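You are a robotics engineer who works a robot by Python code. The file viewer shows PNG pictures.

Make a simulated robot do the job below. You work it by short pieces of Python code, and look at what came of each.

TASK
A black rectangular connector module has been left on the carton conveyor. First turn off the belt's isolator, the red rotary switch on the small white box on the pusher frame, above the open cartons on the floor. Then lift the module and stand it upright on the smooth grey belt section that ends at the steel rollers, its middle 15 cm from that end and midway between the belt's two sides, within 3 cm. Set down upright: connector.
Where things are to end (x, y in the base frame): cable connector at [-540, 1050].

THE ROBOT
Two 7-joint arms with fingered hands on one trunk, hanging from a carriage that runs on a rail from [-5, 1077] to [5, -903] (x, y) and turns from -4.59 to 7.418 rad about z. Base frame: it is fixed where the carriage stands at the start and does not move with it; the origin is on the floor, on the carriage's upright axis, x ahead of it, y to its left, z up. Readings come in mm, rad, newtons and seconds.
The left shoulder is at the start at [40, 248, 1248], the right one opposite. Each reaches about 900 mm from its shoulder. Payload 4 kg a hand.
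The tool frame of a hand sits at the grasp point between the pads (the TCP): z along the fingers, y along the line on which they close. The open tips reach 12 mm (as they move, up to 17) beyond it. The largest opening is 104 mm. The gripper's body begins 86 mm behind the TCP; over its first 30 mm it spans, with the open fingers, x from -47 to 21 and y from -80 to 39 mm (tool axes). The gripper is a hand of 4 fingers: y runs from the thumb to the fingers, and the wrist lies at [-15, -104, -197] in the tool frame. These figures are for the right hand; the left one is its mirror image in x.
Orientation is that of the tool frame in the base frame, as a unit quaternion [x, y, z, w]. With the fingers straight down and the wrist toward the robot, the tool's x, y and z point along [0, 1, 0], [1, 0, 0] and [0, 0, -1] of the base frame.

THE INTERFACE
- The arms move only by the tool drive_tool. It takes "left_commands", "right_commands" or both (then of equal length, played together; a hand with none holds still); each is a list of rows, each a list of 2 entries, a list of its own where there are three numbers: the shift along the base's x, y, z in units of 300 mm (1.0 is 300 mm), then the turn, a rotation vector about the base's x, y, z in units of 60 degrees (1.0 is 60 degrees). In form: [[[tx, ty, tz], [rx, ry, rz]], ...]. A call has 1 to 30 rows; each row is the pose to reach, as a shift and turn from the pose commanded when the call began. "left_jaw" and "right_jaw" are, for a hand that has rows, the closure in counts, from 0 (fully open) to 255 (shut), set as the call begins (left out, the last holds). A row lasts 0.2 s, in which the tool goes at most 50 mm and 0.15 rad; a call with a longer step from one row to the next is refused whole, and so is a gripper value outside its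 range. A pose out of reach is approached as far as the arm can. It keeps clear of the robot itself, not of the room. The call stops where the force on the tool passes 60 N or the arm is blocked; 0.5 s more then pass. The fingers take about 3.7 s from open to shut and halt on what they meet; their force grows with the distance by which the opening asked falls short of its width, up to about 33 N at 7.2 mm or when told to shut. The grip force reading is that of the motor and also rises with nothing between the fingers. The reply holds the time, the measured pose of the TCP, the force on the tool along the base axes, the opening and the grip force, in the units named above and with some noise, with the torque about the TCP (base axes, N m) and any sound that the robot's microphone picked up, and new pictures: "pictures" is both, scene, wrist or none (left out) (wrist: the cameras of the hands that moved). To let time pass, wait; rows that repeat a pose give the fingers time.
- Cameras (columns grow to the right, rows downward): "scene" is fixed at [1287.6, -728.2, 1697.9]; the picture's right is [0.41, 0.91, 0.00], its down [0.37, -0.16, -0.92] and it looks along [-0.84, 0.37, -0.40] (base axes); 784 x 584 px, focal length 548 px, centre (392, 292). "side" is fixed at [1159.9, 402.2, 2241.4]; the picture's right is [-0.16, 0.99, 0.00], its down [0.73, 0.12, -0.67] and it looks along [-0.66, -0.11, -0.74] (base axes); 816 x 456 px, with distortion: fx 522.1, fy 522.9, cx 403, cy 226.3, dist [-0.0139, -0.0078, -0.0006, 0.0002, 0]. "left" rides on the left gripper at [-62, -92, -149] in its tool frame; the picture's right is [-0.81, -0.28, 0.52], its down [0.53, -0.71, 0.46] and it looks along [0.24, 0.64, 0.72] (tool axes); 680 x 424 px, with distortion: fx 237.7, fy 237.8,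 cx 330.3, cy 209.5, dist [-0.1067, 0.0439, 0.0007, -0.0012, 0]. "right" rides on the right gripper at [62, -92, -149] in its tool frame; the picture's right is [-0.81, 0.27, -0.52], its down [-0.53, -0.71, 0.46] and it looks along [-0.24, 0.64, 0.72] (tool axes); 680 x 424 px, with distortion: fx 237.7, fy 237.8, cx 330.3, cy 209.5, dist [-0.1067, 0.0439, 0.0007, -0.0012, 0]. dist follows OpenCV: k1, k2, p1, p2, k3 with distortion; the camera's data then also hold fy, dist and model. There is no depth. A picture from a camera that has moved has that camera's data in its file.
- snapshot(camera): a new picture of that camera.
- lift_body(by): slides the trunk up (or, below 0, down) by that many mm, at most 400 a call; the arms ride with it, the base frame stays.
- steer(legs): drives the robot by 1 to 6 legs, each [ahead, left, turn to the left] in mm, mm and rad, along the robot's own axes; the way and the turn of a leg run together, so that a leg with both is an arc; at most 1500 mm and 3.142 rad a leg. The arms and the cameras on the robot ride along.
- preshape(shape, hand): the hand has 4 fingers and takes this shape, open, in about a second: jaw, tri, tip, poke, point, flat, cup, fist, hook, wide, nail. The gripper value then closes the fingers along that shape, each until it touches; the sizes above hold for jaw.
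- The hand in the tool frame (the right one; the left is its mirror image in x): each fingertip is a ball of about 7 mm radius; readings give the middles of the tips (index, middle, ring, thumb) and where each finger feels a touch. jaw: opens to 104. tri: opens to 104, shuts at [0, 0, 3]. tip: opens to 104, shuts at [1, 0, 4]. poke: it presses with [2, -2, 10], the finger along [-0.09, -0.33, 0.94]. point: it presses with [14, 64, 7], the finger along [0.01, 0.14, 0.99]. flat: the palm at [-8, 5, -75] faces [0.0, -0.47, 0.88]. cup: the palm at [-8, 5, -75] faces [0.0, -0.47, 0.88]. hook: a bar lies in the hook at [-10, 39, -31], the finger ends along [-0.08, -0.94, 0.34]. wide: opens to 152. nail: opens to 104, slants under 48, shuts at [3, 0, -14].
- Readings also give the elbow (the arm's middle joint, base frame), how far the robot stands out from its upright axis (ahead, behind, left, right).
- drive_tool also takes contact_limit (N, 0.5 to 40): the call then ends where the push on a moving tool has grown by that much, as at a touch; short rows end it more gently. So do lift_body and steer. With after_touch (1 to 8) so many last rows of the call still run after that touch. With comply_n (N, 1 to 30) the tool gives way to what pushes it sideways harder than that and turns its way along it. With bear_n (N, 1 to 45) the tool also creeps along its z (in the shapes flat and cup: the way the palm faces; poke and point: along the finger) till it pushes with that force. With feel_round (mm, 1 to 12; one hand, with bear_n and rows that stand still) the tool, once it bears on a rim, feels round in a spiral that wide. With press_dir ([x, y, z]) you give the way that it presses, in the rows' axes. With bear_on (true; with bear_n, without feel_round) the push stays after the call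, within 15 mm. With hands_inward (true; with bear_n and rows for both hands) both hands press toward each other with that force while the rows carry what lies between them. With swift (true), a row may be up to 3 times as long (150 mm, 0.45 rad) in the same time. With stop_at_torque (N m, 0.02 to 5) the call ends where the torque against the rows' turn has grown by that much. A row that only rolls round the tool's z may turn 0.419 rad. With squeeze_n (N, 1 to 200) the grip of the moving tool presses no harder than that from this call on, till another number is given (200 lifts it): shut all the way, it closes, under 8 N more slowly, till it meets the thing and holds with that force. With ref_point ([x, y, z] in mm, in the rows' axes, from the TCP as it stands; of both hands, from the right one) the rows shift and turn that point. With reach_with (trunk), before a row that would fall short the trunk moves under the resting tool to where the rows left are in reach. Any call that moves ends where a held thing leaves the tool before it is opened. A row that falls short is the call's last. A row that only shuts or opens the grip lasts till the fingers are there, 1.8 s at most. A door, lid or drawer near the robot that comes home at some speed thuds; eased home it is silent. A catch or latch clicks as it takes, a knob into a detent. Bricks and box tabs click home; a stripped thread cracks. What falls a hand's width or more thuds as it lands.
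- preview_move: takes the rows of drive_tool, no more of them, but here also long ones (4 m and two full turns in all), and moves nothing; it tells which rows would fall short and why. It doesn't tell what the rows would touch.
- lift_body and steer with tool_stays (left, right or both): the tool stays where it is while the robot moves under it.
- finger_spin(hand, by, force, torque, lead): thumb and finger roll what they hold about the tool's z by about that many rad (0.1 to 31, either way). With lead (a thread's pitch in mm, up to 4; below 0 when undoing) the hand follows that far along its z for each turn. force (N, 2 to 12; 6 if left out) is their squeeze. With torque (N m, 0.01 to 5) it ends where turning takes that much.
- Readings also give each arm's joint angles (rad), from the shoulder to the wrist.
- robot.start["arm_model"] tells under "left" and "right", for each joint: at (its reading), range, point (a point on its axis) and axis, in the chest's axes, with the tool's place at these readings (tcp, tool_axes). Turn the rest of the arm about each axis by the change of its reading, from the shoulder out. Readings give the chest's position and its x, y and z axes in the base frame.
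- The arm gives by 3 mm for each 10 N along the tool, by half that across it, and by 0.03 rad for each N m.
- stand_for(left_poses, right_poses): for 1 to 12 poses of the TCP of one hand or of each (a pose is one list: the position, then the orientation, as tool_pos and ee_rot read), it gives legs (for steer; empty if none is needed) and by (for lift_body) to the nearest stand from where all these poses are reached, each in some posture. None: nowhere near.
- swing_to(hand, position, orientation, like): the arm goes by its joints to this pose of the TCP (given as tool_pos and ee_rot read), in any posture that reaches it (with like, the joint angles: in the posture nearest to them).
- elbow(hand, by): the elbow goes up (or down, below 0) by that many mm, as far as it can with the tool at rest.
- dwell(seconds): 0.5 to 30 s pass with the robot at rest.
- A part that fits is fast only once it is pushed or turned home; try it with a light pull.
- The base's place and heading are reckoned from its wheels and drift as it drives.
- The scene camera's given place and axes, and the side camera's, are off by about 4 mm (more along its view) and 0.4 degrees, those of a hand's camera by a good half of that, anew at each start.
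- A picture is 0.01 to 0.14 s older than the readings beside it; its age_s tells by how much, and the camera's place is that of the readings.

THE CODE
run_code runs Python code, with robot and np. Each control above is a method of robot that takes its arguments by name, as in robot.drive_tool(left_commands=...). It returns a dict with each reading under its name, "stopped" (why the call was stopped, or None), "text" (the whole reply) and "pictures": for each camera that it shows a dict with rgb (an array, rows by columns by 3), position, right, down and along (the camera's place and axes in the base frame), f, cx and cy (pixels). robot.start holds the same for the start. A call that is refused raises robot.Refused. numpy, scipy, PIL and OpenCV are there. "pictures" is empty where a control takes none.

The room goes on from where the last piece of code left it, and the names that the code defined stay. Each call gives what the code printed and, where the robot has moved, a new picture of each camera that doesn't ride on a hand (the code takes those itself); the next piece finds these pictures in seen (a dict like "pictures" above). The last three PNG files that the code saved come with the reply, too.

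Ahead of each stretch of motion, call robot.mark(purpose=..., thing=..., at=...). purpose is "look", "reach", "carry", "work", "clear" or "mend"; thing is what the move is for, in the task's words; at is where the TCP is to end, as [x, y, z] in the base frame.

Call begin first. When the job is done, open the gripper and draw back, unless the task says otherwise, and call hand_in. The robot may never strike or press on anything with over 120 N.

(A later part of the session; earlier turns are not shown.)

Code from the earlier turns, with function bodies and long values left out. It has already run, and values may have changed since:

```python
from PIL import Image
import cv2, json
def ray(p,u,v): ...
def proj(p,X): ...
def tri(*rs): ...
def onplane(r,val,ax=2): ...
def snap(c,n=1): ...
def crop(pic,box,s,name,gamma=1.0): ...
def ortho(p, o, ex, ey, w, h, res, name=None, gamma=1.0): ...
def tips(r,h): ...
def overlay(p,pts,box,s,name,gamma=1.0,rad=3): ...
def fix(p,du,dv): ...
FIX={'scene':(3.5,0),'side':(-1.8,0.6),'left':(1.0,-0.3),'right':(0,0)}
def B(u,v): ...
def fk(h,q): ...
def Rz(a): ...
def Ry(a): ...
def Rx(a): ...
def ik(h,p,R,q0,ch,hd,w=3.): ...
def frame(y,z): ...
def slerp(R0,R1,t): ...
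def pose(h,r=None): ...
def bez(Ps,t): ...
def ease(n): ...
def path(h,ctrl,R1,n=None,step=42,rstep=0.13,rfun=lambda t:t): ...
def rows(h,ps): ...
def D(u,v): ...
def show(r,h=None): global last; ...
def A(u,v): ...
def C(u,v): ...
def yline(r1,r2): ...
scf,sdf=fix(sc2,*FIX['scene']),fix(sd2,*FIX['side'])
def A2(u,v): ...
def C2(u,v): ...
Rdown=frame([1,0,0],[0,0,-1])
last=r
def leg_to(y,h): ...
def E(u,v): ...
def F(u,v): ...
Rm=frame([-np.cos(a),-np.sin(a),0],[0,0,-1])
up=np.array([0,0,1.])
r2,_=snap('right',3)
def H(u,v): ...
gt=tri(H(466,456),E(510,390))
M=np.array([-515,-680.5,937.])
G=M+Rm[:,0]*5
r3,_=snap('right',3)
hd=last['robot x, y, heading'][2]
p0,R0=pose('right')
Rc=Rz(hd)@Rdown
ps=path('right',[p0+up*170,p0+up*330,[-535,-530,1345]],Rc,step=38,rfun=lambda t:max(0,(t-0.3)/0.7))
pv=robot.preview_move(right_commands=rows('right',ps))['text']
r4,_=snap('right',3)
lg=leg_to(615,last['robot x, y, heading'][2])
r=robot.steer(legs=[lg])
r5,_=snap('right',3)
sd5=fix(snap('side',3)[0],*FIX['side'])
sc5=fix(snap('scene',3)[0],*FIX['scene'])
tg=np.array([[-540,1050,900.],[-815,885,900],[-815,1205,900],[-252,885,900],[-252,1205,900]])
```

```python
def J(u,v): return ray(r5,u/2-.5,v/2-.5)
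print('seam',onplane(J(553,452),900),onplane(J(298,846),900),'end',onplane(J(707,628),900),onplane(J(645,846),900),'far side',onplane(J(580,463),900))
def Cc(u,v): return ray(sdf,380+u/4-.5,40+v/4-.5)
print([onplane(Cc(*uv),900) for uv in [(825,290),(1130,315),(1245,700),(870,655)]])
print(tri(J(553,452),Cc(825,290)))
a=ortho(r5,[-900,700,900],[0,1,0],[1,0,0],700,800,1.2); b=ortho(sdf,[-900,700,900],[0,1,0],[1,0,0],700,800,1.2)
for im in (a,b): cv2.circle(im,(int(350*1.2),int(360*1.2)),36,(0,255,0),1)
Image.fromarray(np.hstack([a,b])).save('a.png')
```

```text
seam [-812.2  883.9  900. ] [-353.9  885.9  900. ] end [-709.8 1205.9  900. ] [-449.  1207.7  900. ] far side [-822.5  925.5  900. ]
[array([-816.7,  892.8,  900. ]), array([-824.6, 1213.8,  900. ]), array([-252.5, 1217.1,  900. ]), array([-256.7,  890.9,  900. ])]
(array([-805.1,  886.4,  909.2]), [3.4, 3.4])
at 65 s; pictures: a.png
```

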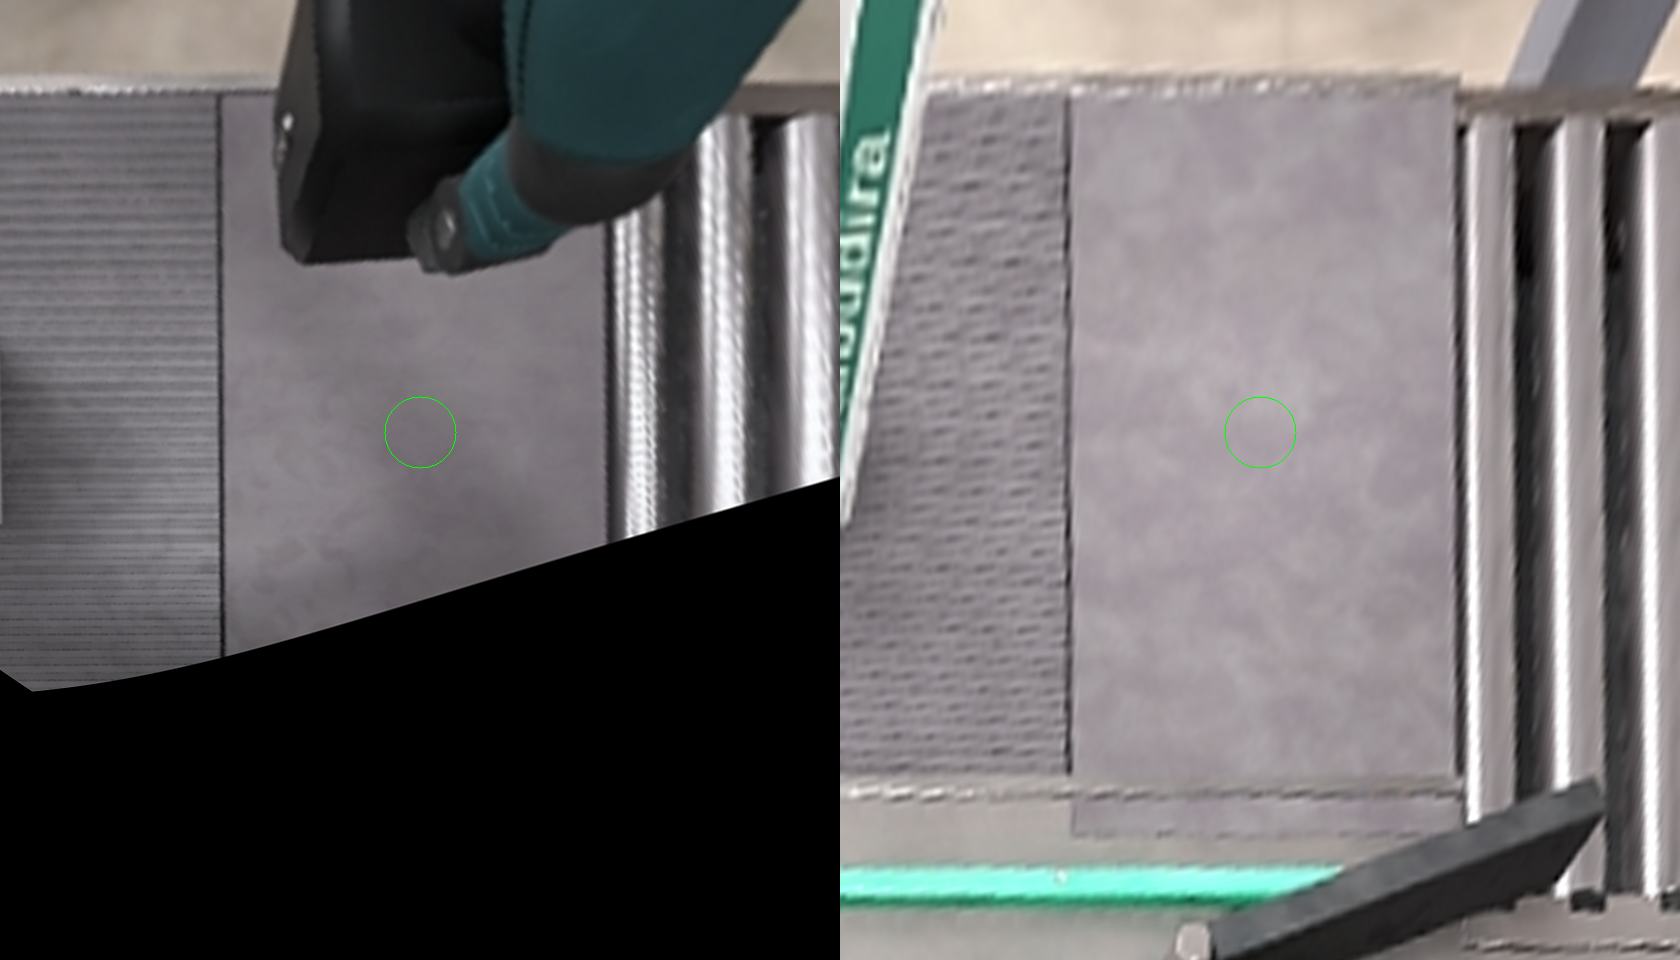

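```python
p0,Rp=pose('right'); Rp=frame([Rp[0,1],Rp[1,1],0],[0,0,-1])
Tp=np.array([-538,1052,936.])-Rp@np.array([-5,-2,0])
ps=path('right',[Tp+up*250,Tp+up*20],Rp,step=36)
pv=robot.preview_move(right_commands=rows('right',ps+[(Tp-up*10,Rp)]))['text']; print(len(ps),pv)
assert 'every row is in reach' in pv
robot.mark(purpose='carry',thing='black rectangular connector module',at=Tp.round().tolist())
r=robot.drive_tool(right_commands=rows('right',ps)); show(r,'right')
if not r['stopped']:
    p0,_=pose('right'); e=Tp-up*10
    r=robot.drive_tool(right_commands=rows('right',[(p0+(e-p0)*t,Rp) for t in np.linspace(0,1,13)[1:]]),contact_limit=3); show(r,'right')
r6,_=snap('right',3)
crop(r6,(200,150,420,370),4,'a.png',0.7); crop(r6,(0,0,680,424),2,'b.png',0.8)
```

```text
15 every row is in reach
right fingertips at the last pose, as now bent (base frame): [[-564.0, 1041.0, 922.0], [-565.0, 1057.0, 922.0], [-566.0, 1073.0, 926.0], [-512.0, 1049.0, 923.0]]
clock: 70.2
right_tool_pos: [-539.9, 1046.2, 956.2]
right_ee_rot: [0.731, -0.683, 0.0, 0.001]
right_contact_force: [-0.3, -1.2, -1.7]
right_ft_torque: [0.02, 0.03, -0.02]
right_gripper_width: 34.6
right_finger_force: 17.3
right_shape: jaw
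right_fingertips: [[5.4, 23.6, 4.4], [-10.6, 23.8, 3.8], [-26.7, 24.2, 0.0], [0.0, -28.8, 3.4]]
right_touch: [[5.6, 19.9, 3.6], [-10.6, 20.1, 3.7], [-27.0, 19.0, -0.7], [0.0, -24.3, 2.3]]
right_joint angles: [-0.03, 0.859, -0.232, 1.548, 0.719, -0.71, 0.209]
right_elbow: [-101.8, 1116.3, 1252.0]
right joints allow a turn about the tool's z of: [3.142, -1.92]
trunk travel left (down, up): [-590.0, 173.0]
robot x, y, heading: [-1.3, 638.5, -3.07]
stands out: [577.0, 94.0, 620.0, 564.0]
chest position: [-2.5, 633.6, 1467.4]
--
clock: 73.0
right_tool_pos: [-540.1, 1049.2, 935.9]
right_ee_rot: [0.731, -0.683, 0.0, 0.001]
right_contact_force: [0.1, 0.0, 0.8]
right_ft_torque: [-0.02, -0.03, -0.02]
right_gripper_width: 35.0
right_finger_force: 18.0
right_shape: jaw
right_fingertips: [[5.8, 23.9, 4.3], [-10.6, 23.8, 3.8], [-26.7, 24.2, 0.0], [0.0, -28.8, 3.4]]
right_touch: [[6.0, 19.4, 4.8], [-11.0, 18.9, 3.5], [-26.5, 18.6, 0.2], [-0.1, -24.1, 2.8]]
right_joint angles: [-0.014, 0.831, -0.257, 1.489, 0.716, -0.672, 0.182]
right_elbow: [-103.1, 1108.0, 1240.0]
right joints allow a turn about the tool's z of: [2.793, -1.745]
trunk travel left (down, up): [-590.0, 173.0]
robot x, y, heading: [-1.3, 638.5, -3.07]
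stands out: [577.0, 94.0, 619.0, 558.0]
chest position: [-2.5, 633.8, 1467.4]
stopped in row 11 (right hand): the force on the tool changed by as much as was asked; the commanded pose now lies on the row's line, as far along as the tool got
--
at 74 s; pictures: scene, side, a.png, b.png
```

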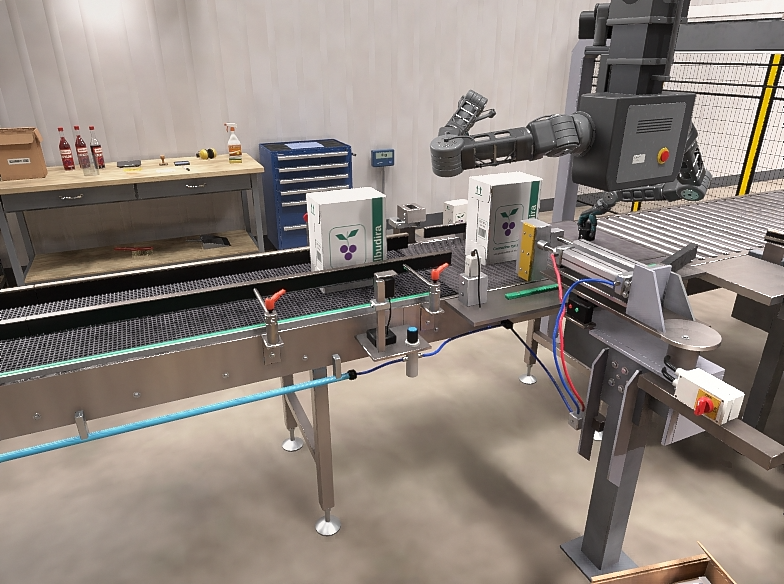

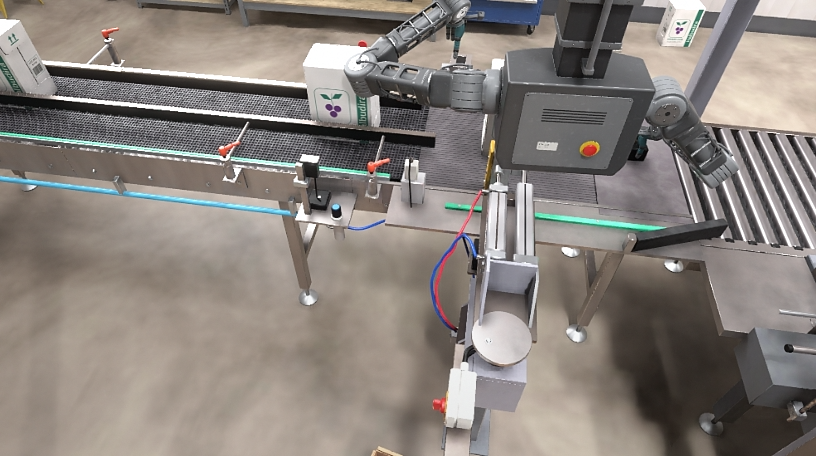

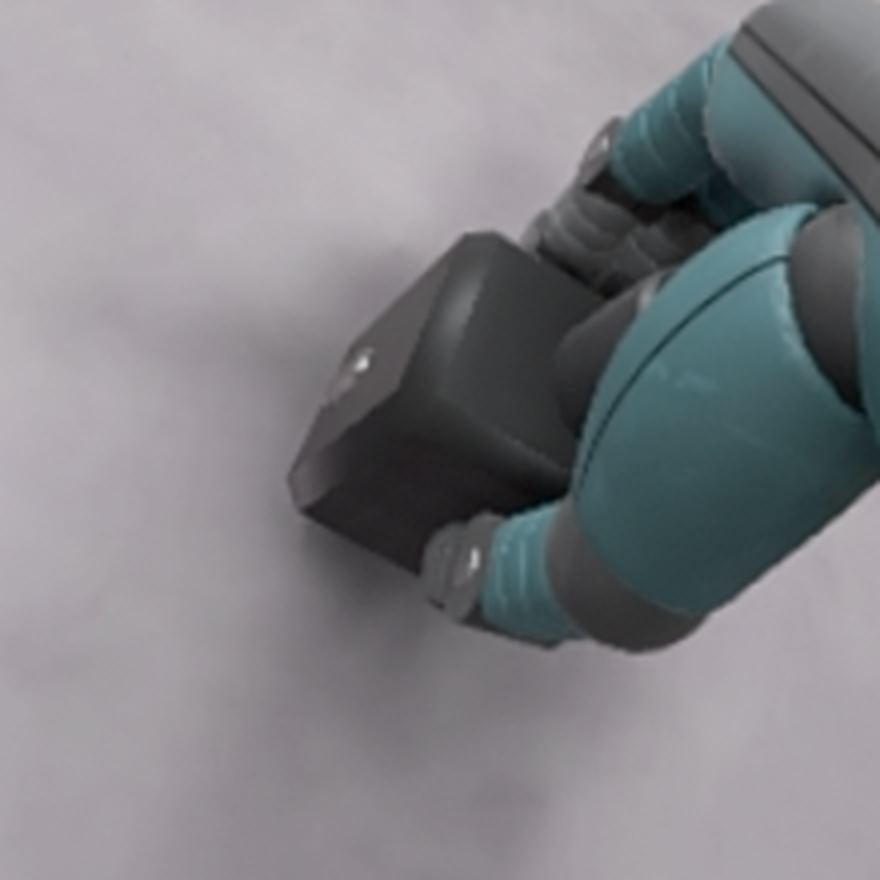

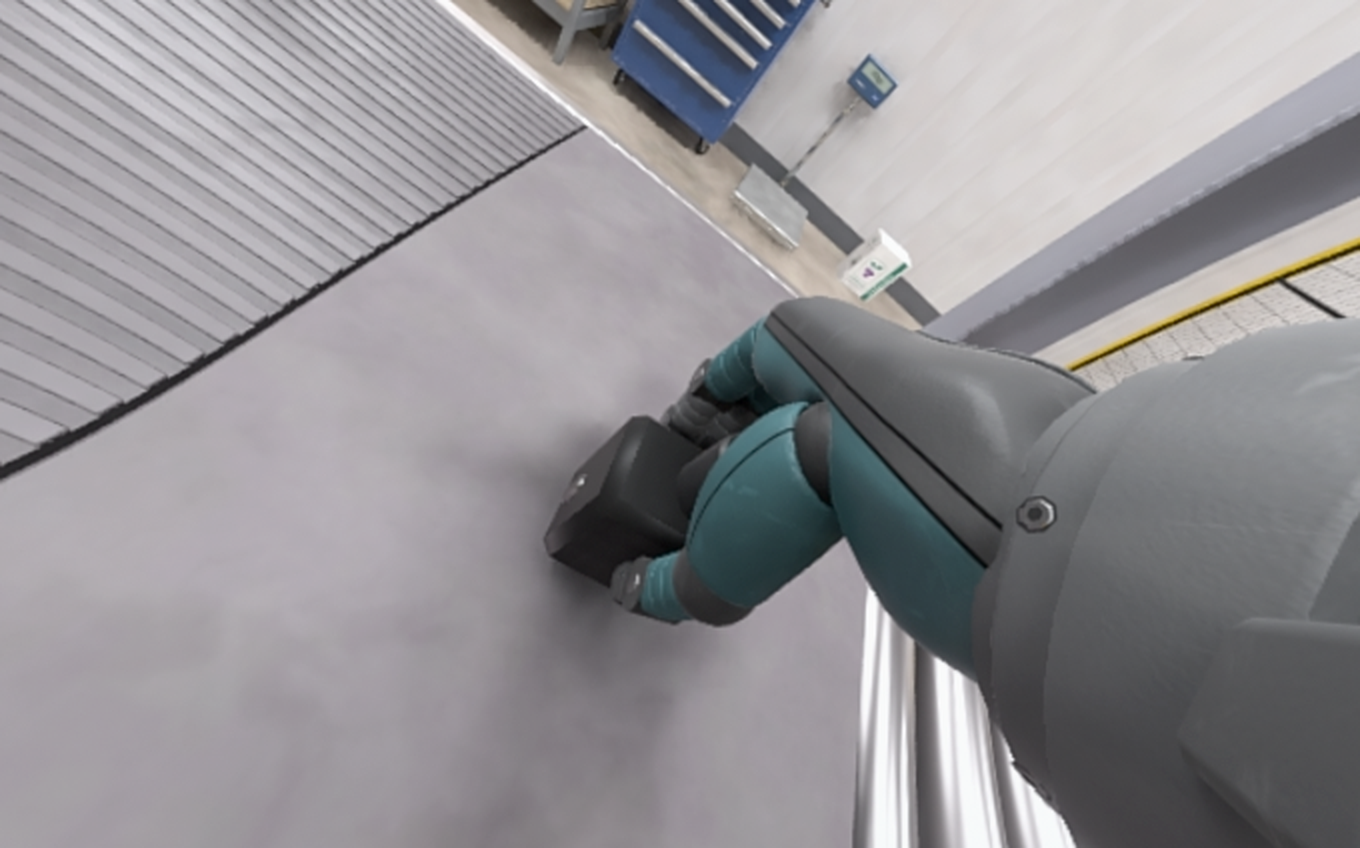

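```python
p0,R0=pose('right'); e=p0+np.array([15,0,260])
robot.mark(purpose='clear',thing='black rectangular connector module',at=e.round().tolist())
r=robot.drive_tool(right_commands=[[[0,0,0],[0,0,0]]],right_jaw=70); show(r,'right')
assert r['right_gripper_width']>65
r=robot.drive_tool(right_commands=rows('right',path('right',[p0+up*150,e],None,step=35)),right_jaw=0); show(r,'right')
r7,_=snap('right',3); sd7=fix(snap('side',3)[0],*FIX['side']); sc7=fix(snap('scene',3)[0],*FIX['scene'])
a=ortho(r7,[-900,700,900],[0,1,0],[1,0,0],700,800,1.2); b=ortho(sd7,[-900,700,900],[0,1,0],[1,0,0],700,800,1.2)
for im in (a,b): cv2.circle(im,(int(350*1.2),int(360*1.2)),36,(0,255,0),1)
Image.fromarray(np.hstack([a,b])).save('a.png')
overlay(r7,[[-540,1050,989],[-540,1050,900]],(0,0,680,424),2,'b.png',0.8)
crop(sc7,(520,170,760,440),5,'c.png')
```

```text
clock: 75.4
right_tool_pos: [-540.0, 1049.3, 935.6]
right_ee_rot: [0.731, -0.683, 0.0, 0.001]
right_contact_force: [-0.6, 0.0, 0.1]
right_mean force: [-0.4, -0.04, 0.36]
right_ft_torque: [0.03, 0.01, -0.01]
right_gripper_width: 77.9
right_finger_force: 0.1
right_shape: jaw
right_fingertips: [[5.8, 45.1, 3.9], [-10.4, 44.5, 4.2], [-28.4, 44.6, 0.6], [-0.3, -46.0, 3.2]]
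right_joint angles: [-0.014, 0.829, -0.257, 1.489, 0.714, -0.672, 0.182]
right_elbow: [-103.1, 1108.0, 1240.0]
right joints allow a turn about the tool's z of: [2.793, -1.745]
trunk travel left (down, up): [-590.0, 173.0]
robot x, y, heading: [-1.3, 638.5, -3.07]
stands out: [578.0, 94.0, 619.0, 558.0]
chest position: [-2.5, 633.8, 1467.4]
--
clock: 78.3
right_tool_pos: [-525.9, 1048.2, 1197.2]
right_ee_rot: [0.731, -0.683, 0.0, 0.001]
right_contact_force: [-0.3, 0.3, -0.5]
right_ft_torque: [-0.01, 0.0, -0.01]
right_gripper_width: 98.3
right_finger_force: 0.0
right_shape: jaw
right_fingertips: [[6.2, 54.3, 3.4], [-10.5, 58.3, 4.6], [-27.9, 58.8, 0.1], [0.1, -59.5, 2.0]]
right_joint angles: [-0.202, 1.199, 0.211, 2.009, 1.011, -1.11, 0.379]
right_elbow: [-86.8, 1181.9, 1351.1]
right joints allow a turn about the tool's z of: [2.443, -3.316]
trunk travel left (down, up): [-590.0, 173.0]
robot x, y, heading: [-1.3, 638.5, -3.07]
stands out: [577.0, 94.0, 619.0, 628.0]
chest position: [-2.5, 633.8, 1467.4]
--
at 81 s; pictures: scene, side, a.png, b.png, c.png
```

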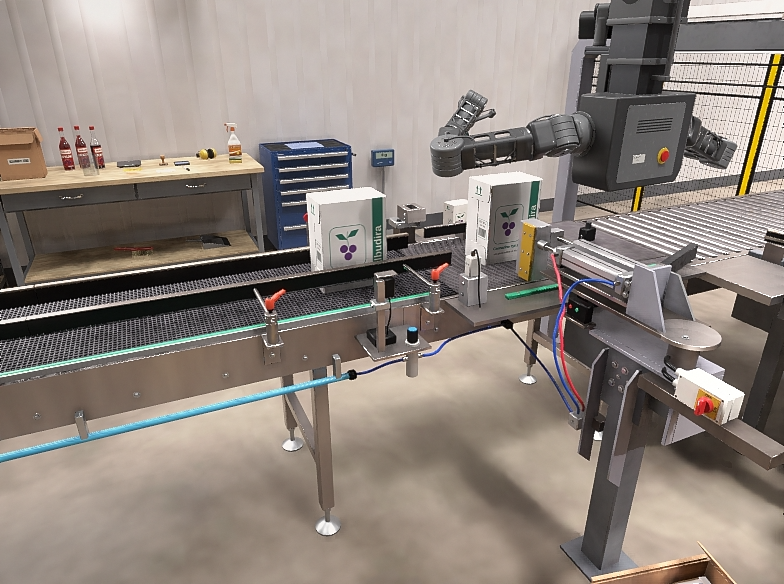

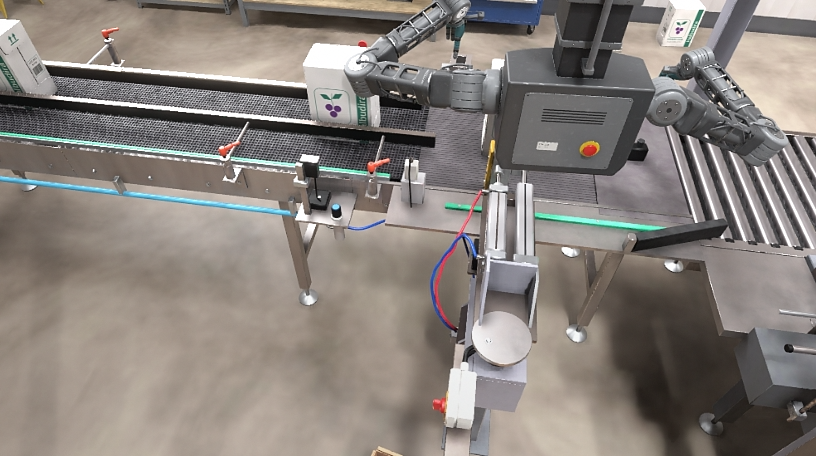

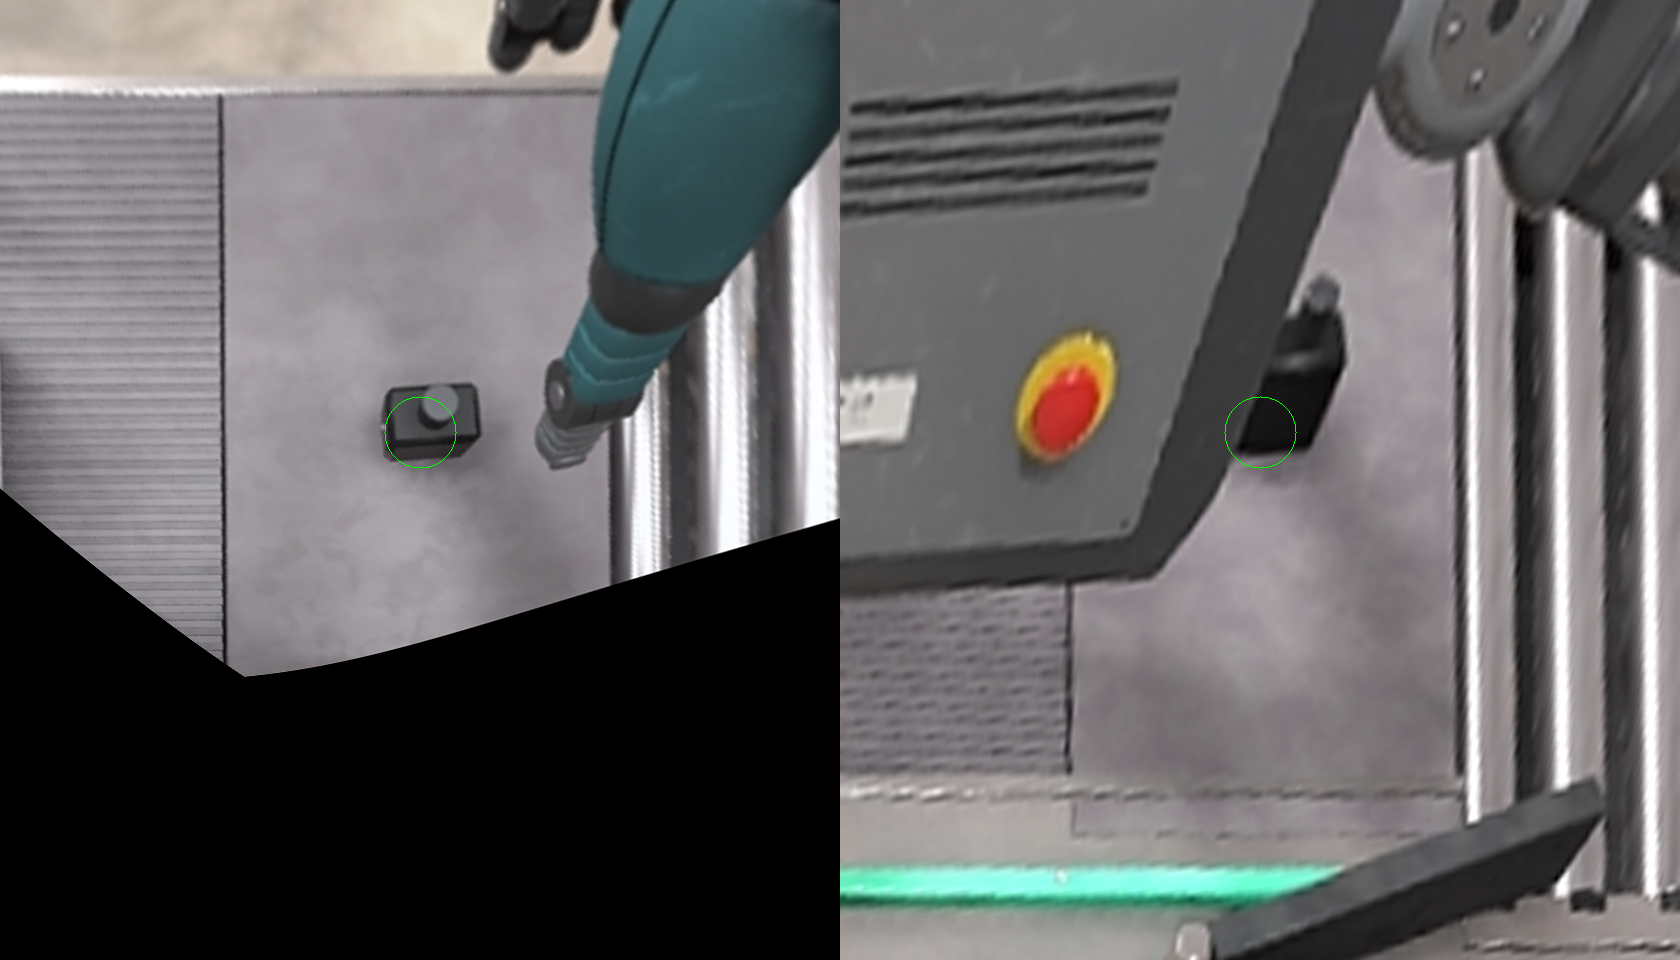

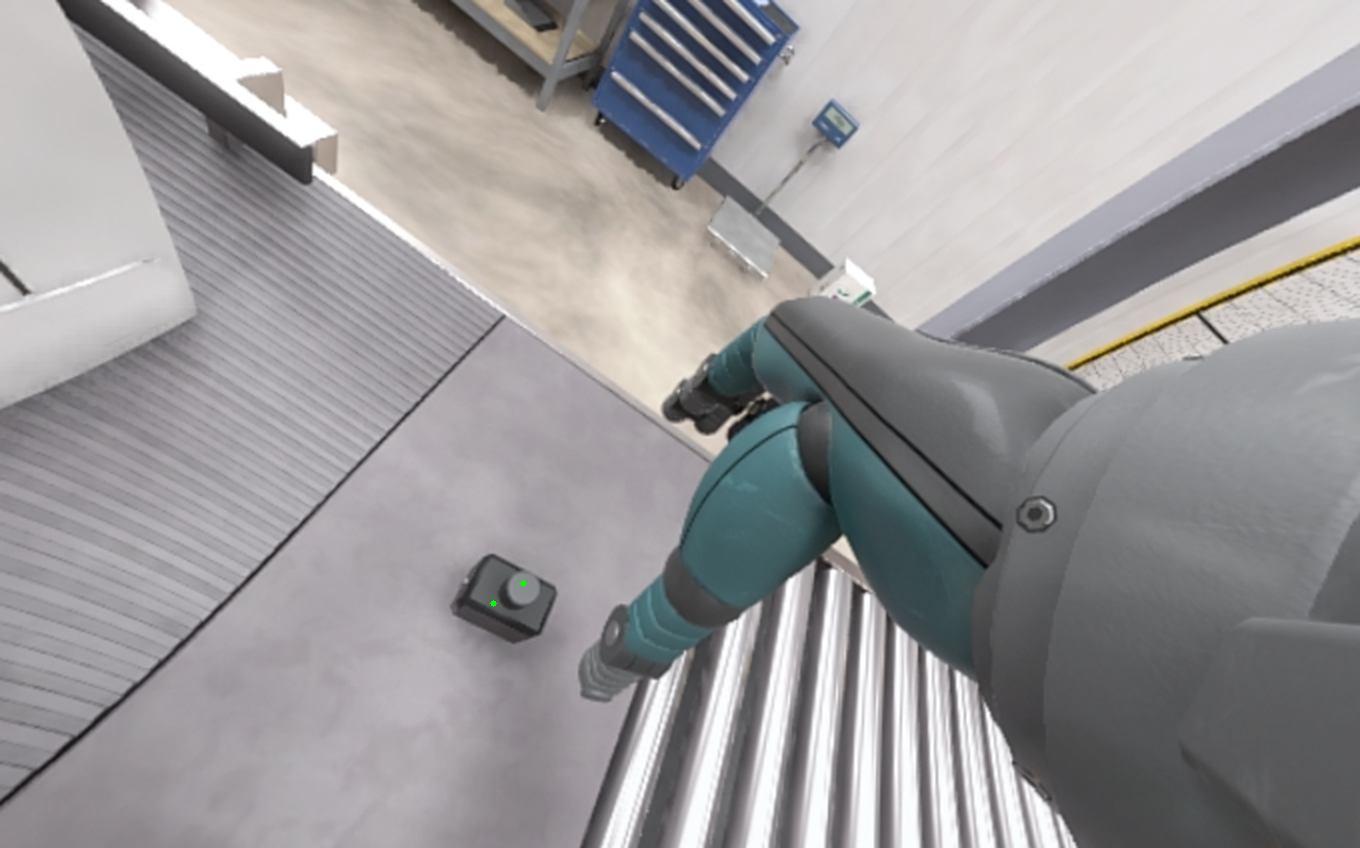

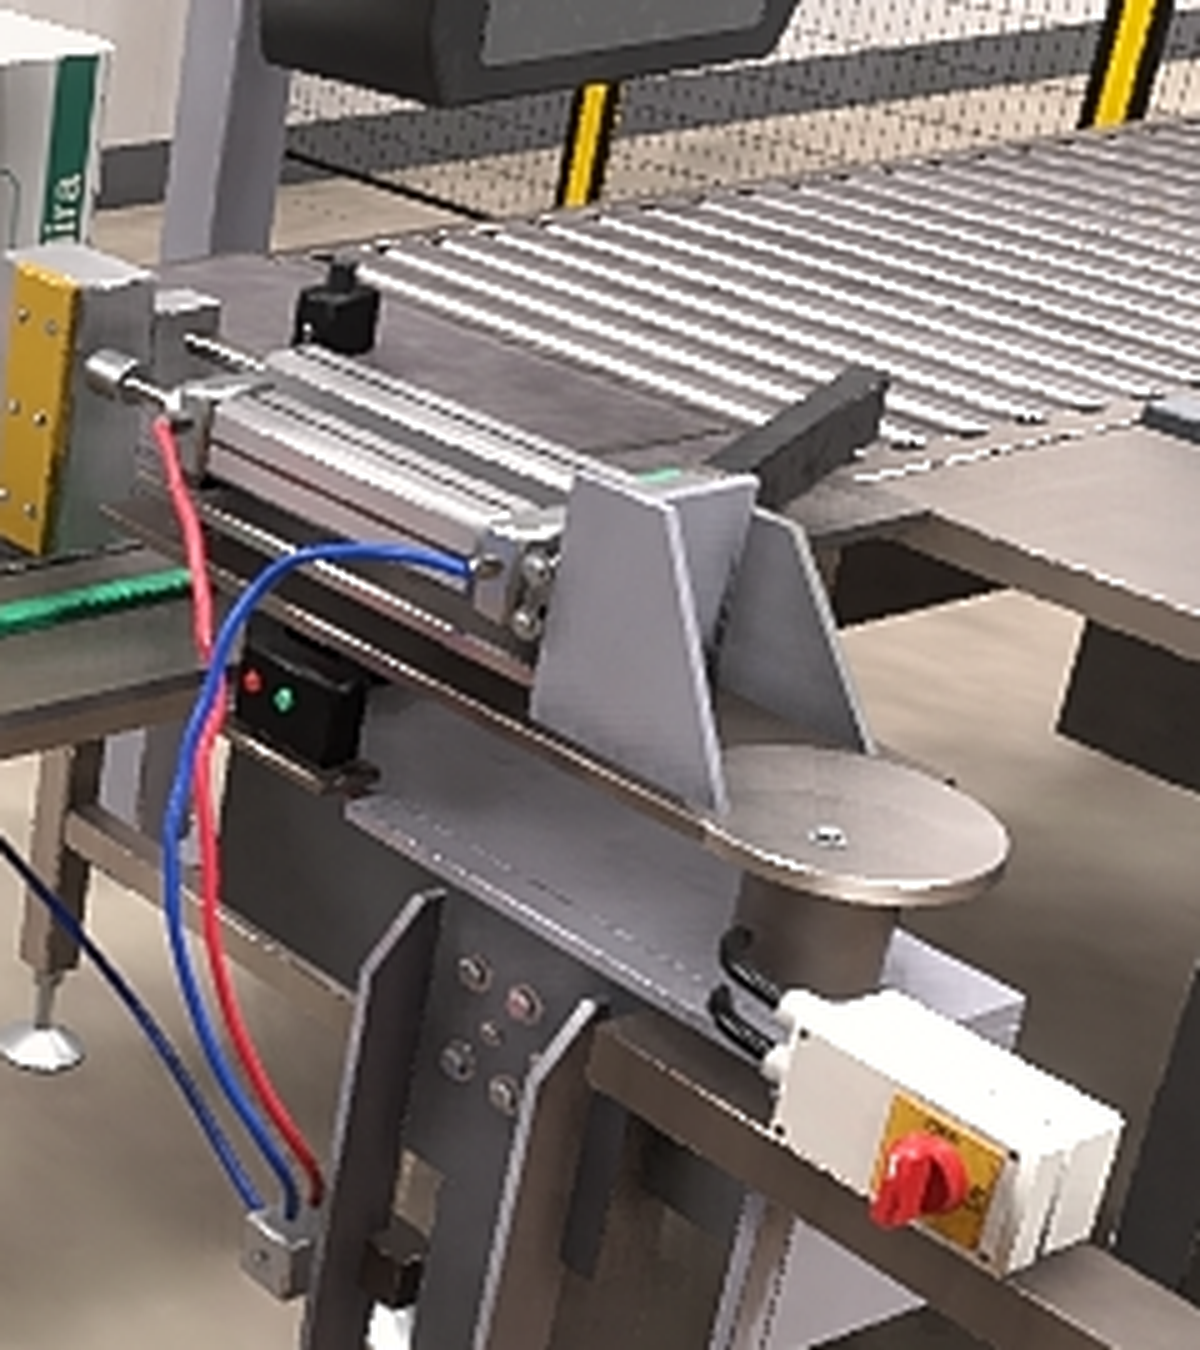

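Request:
hand_in()

```text
Handed in.
```

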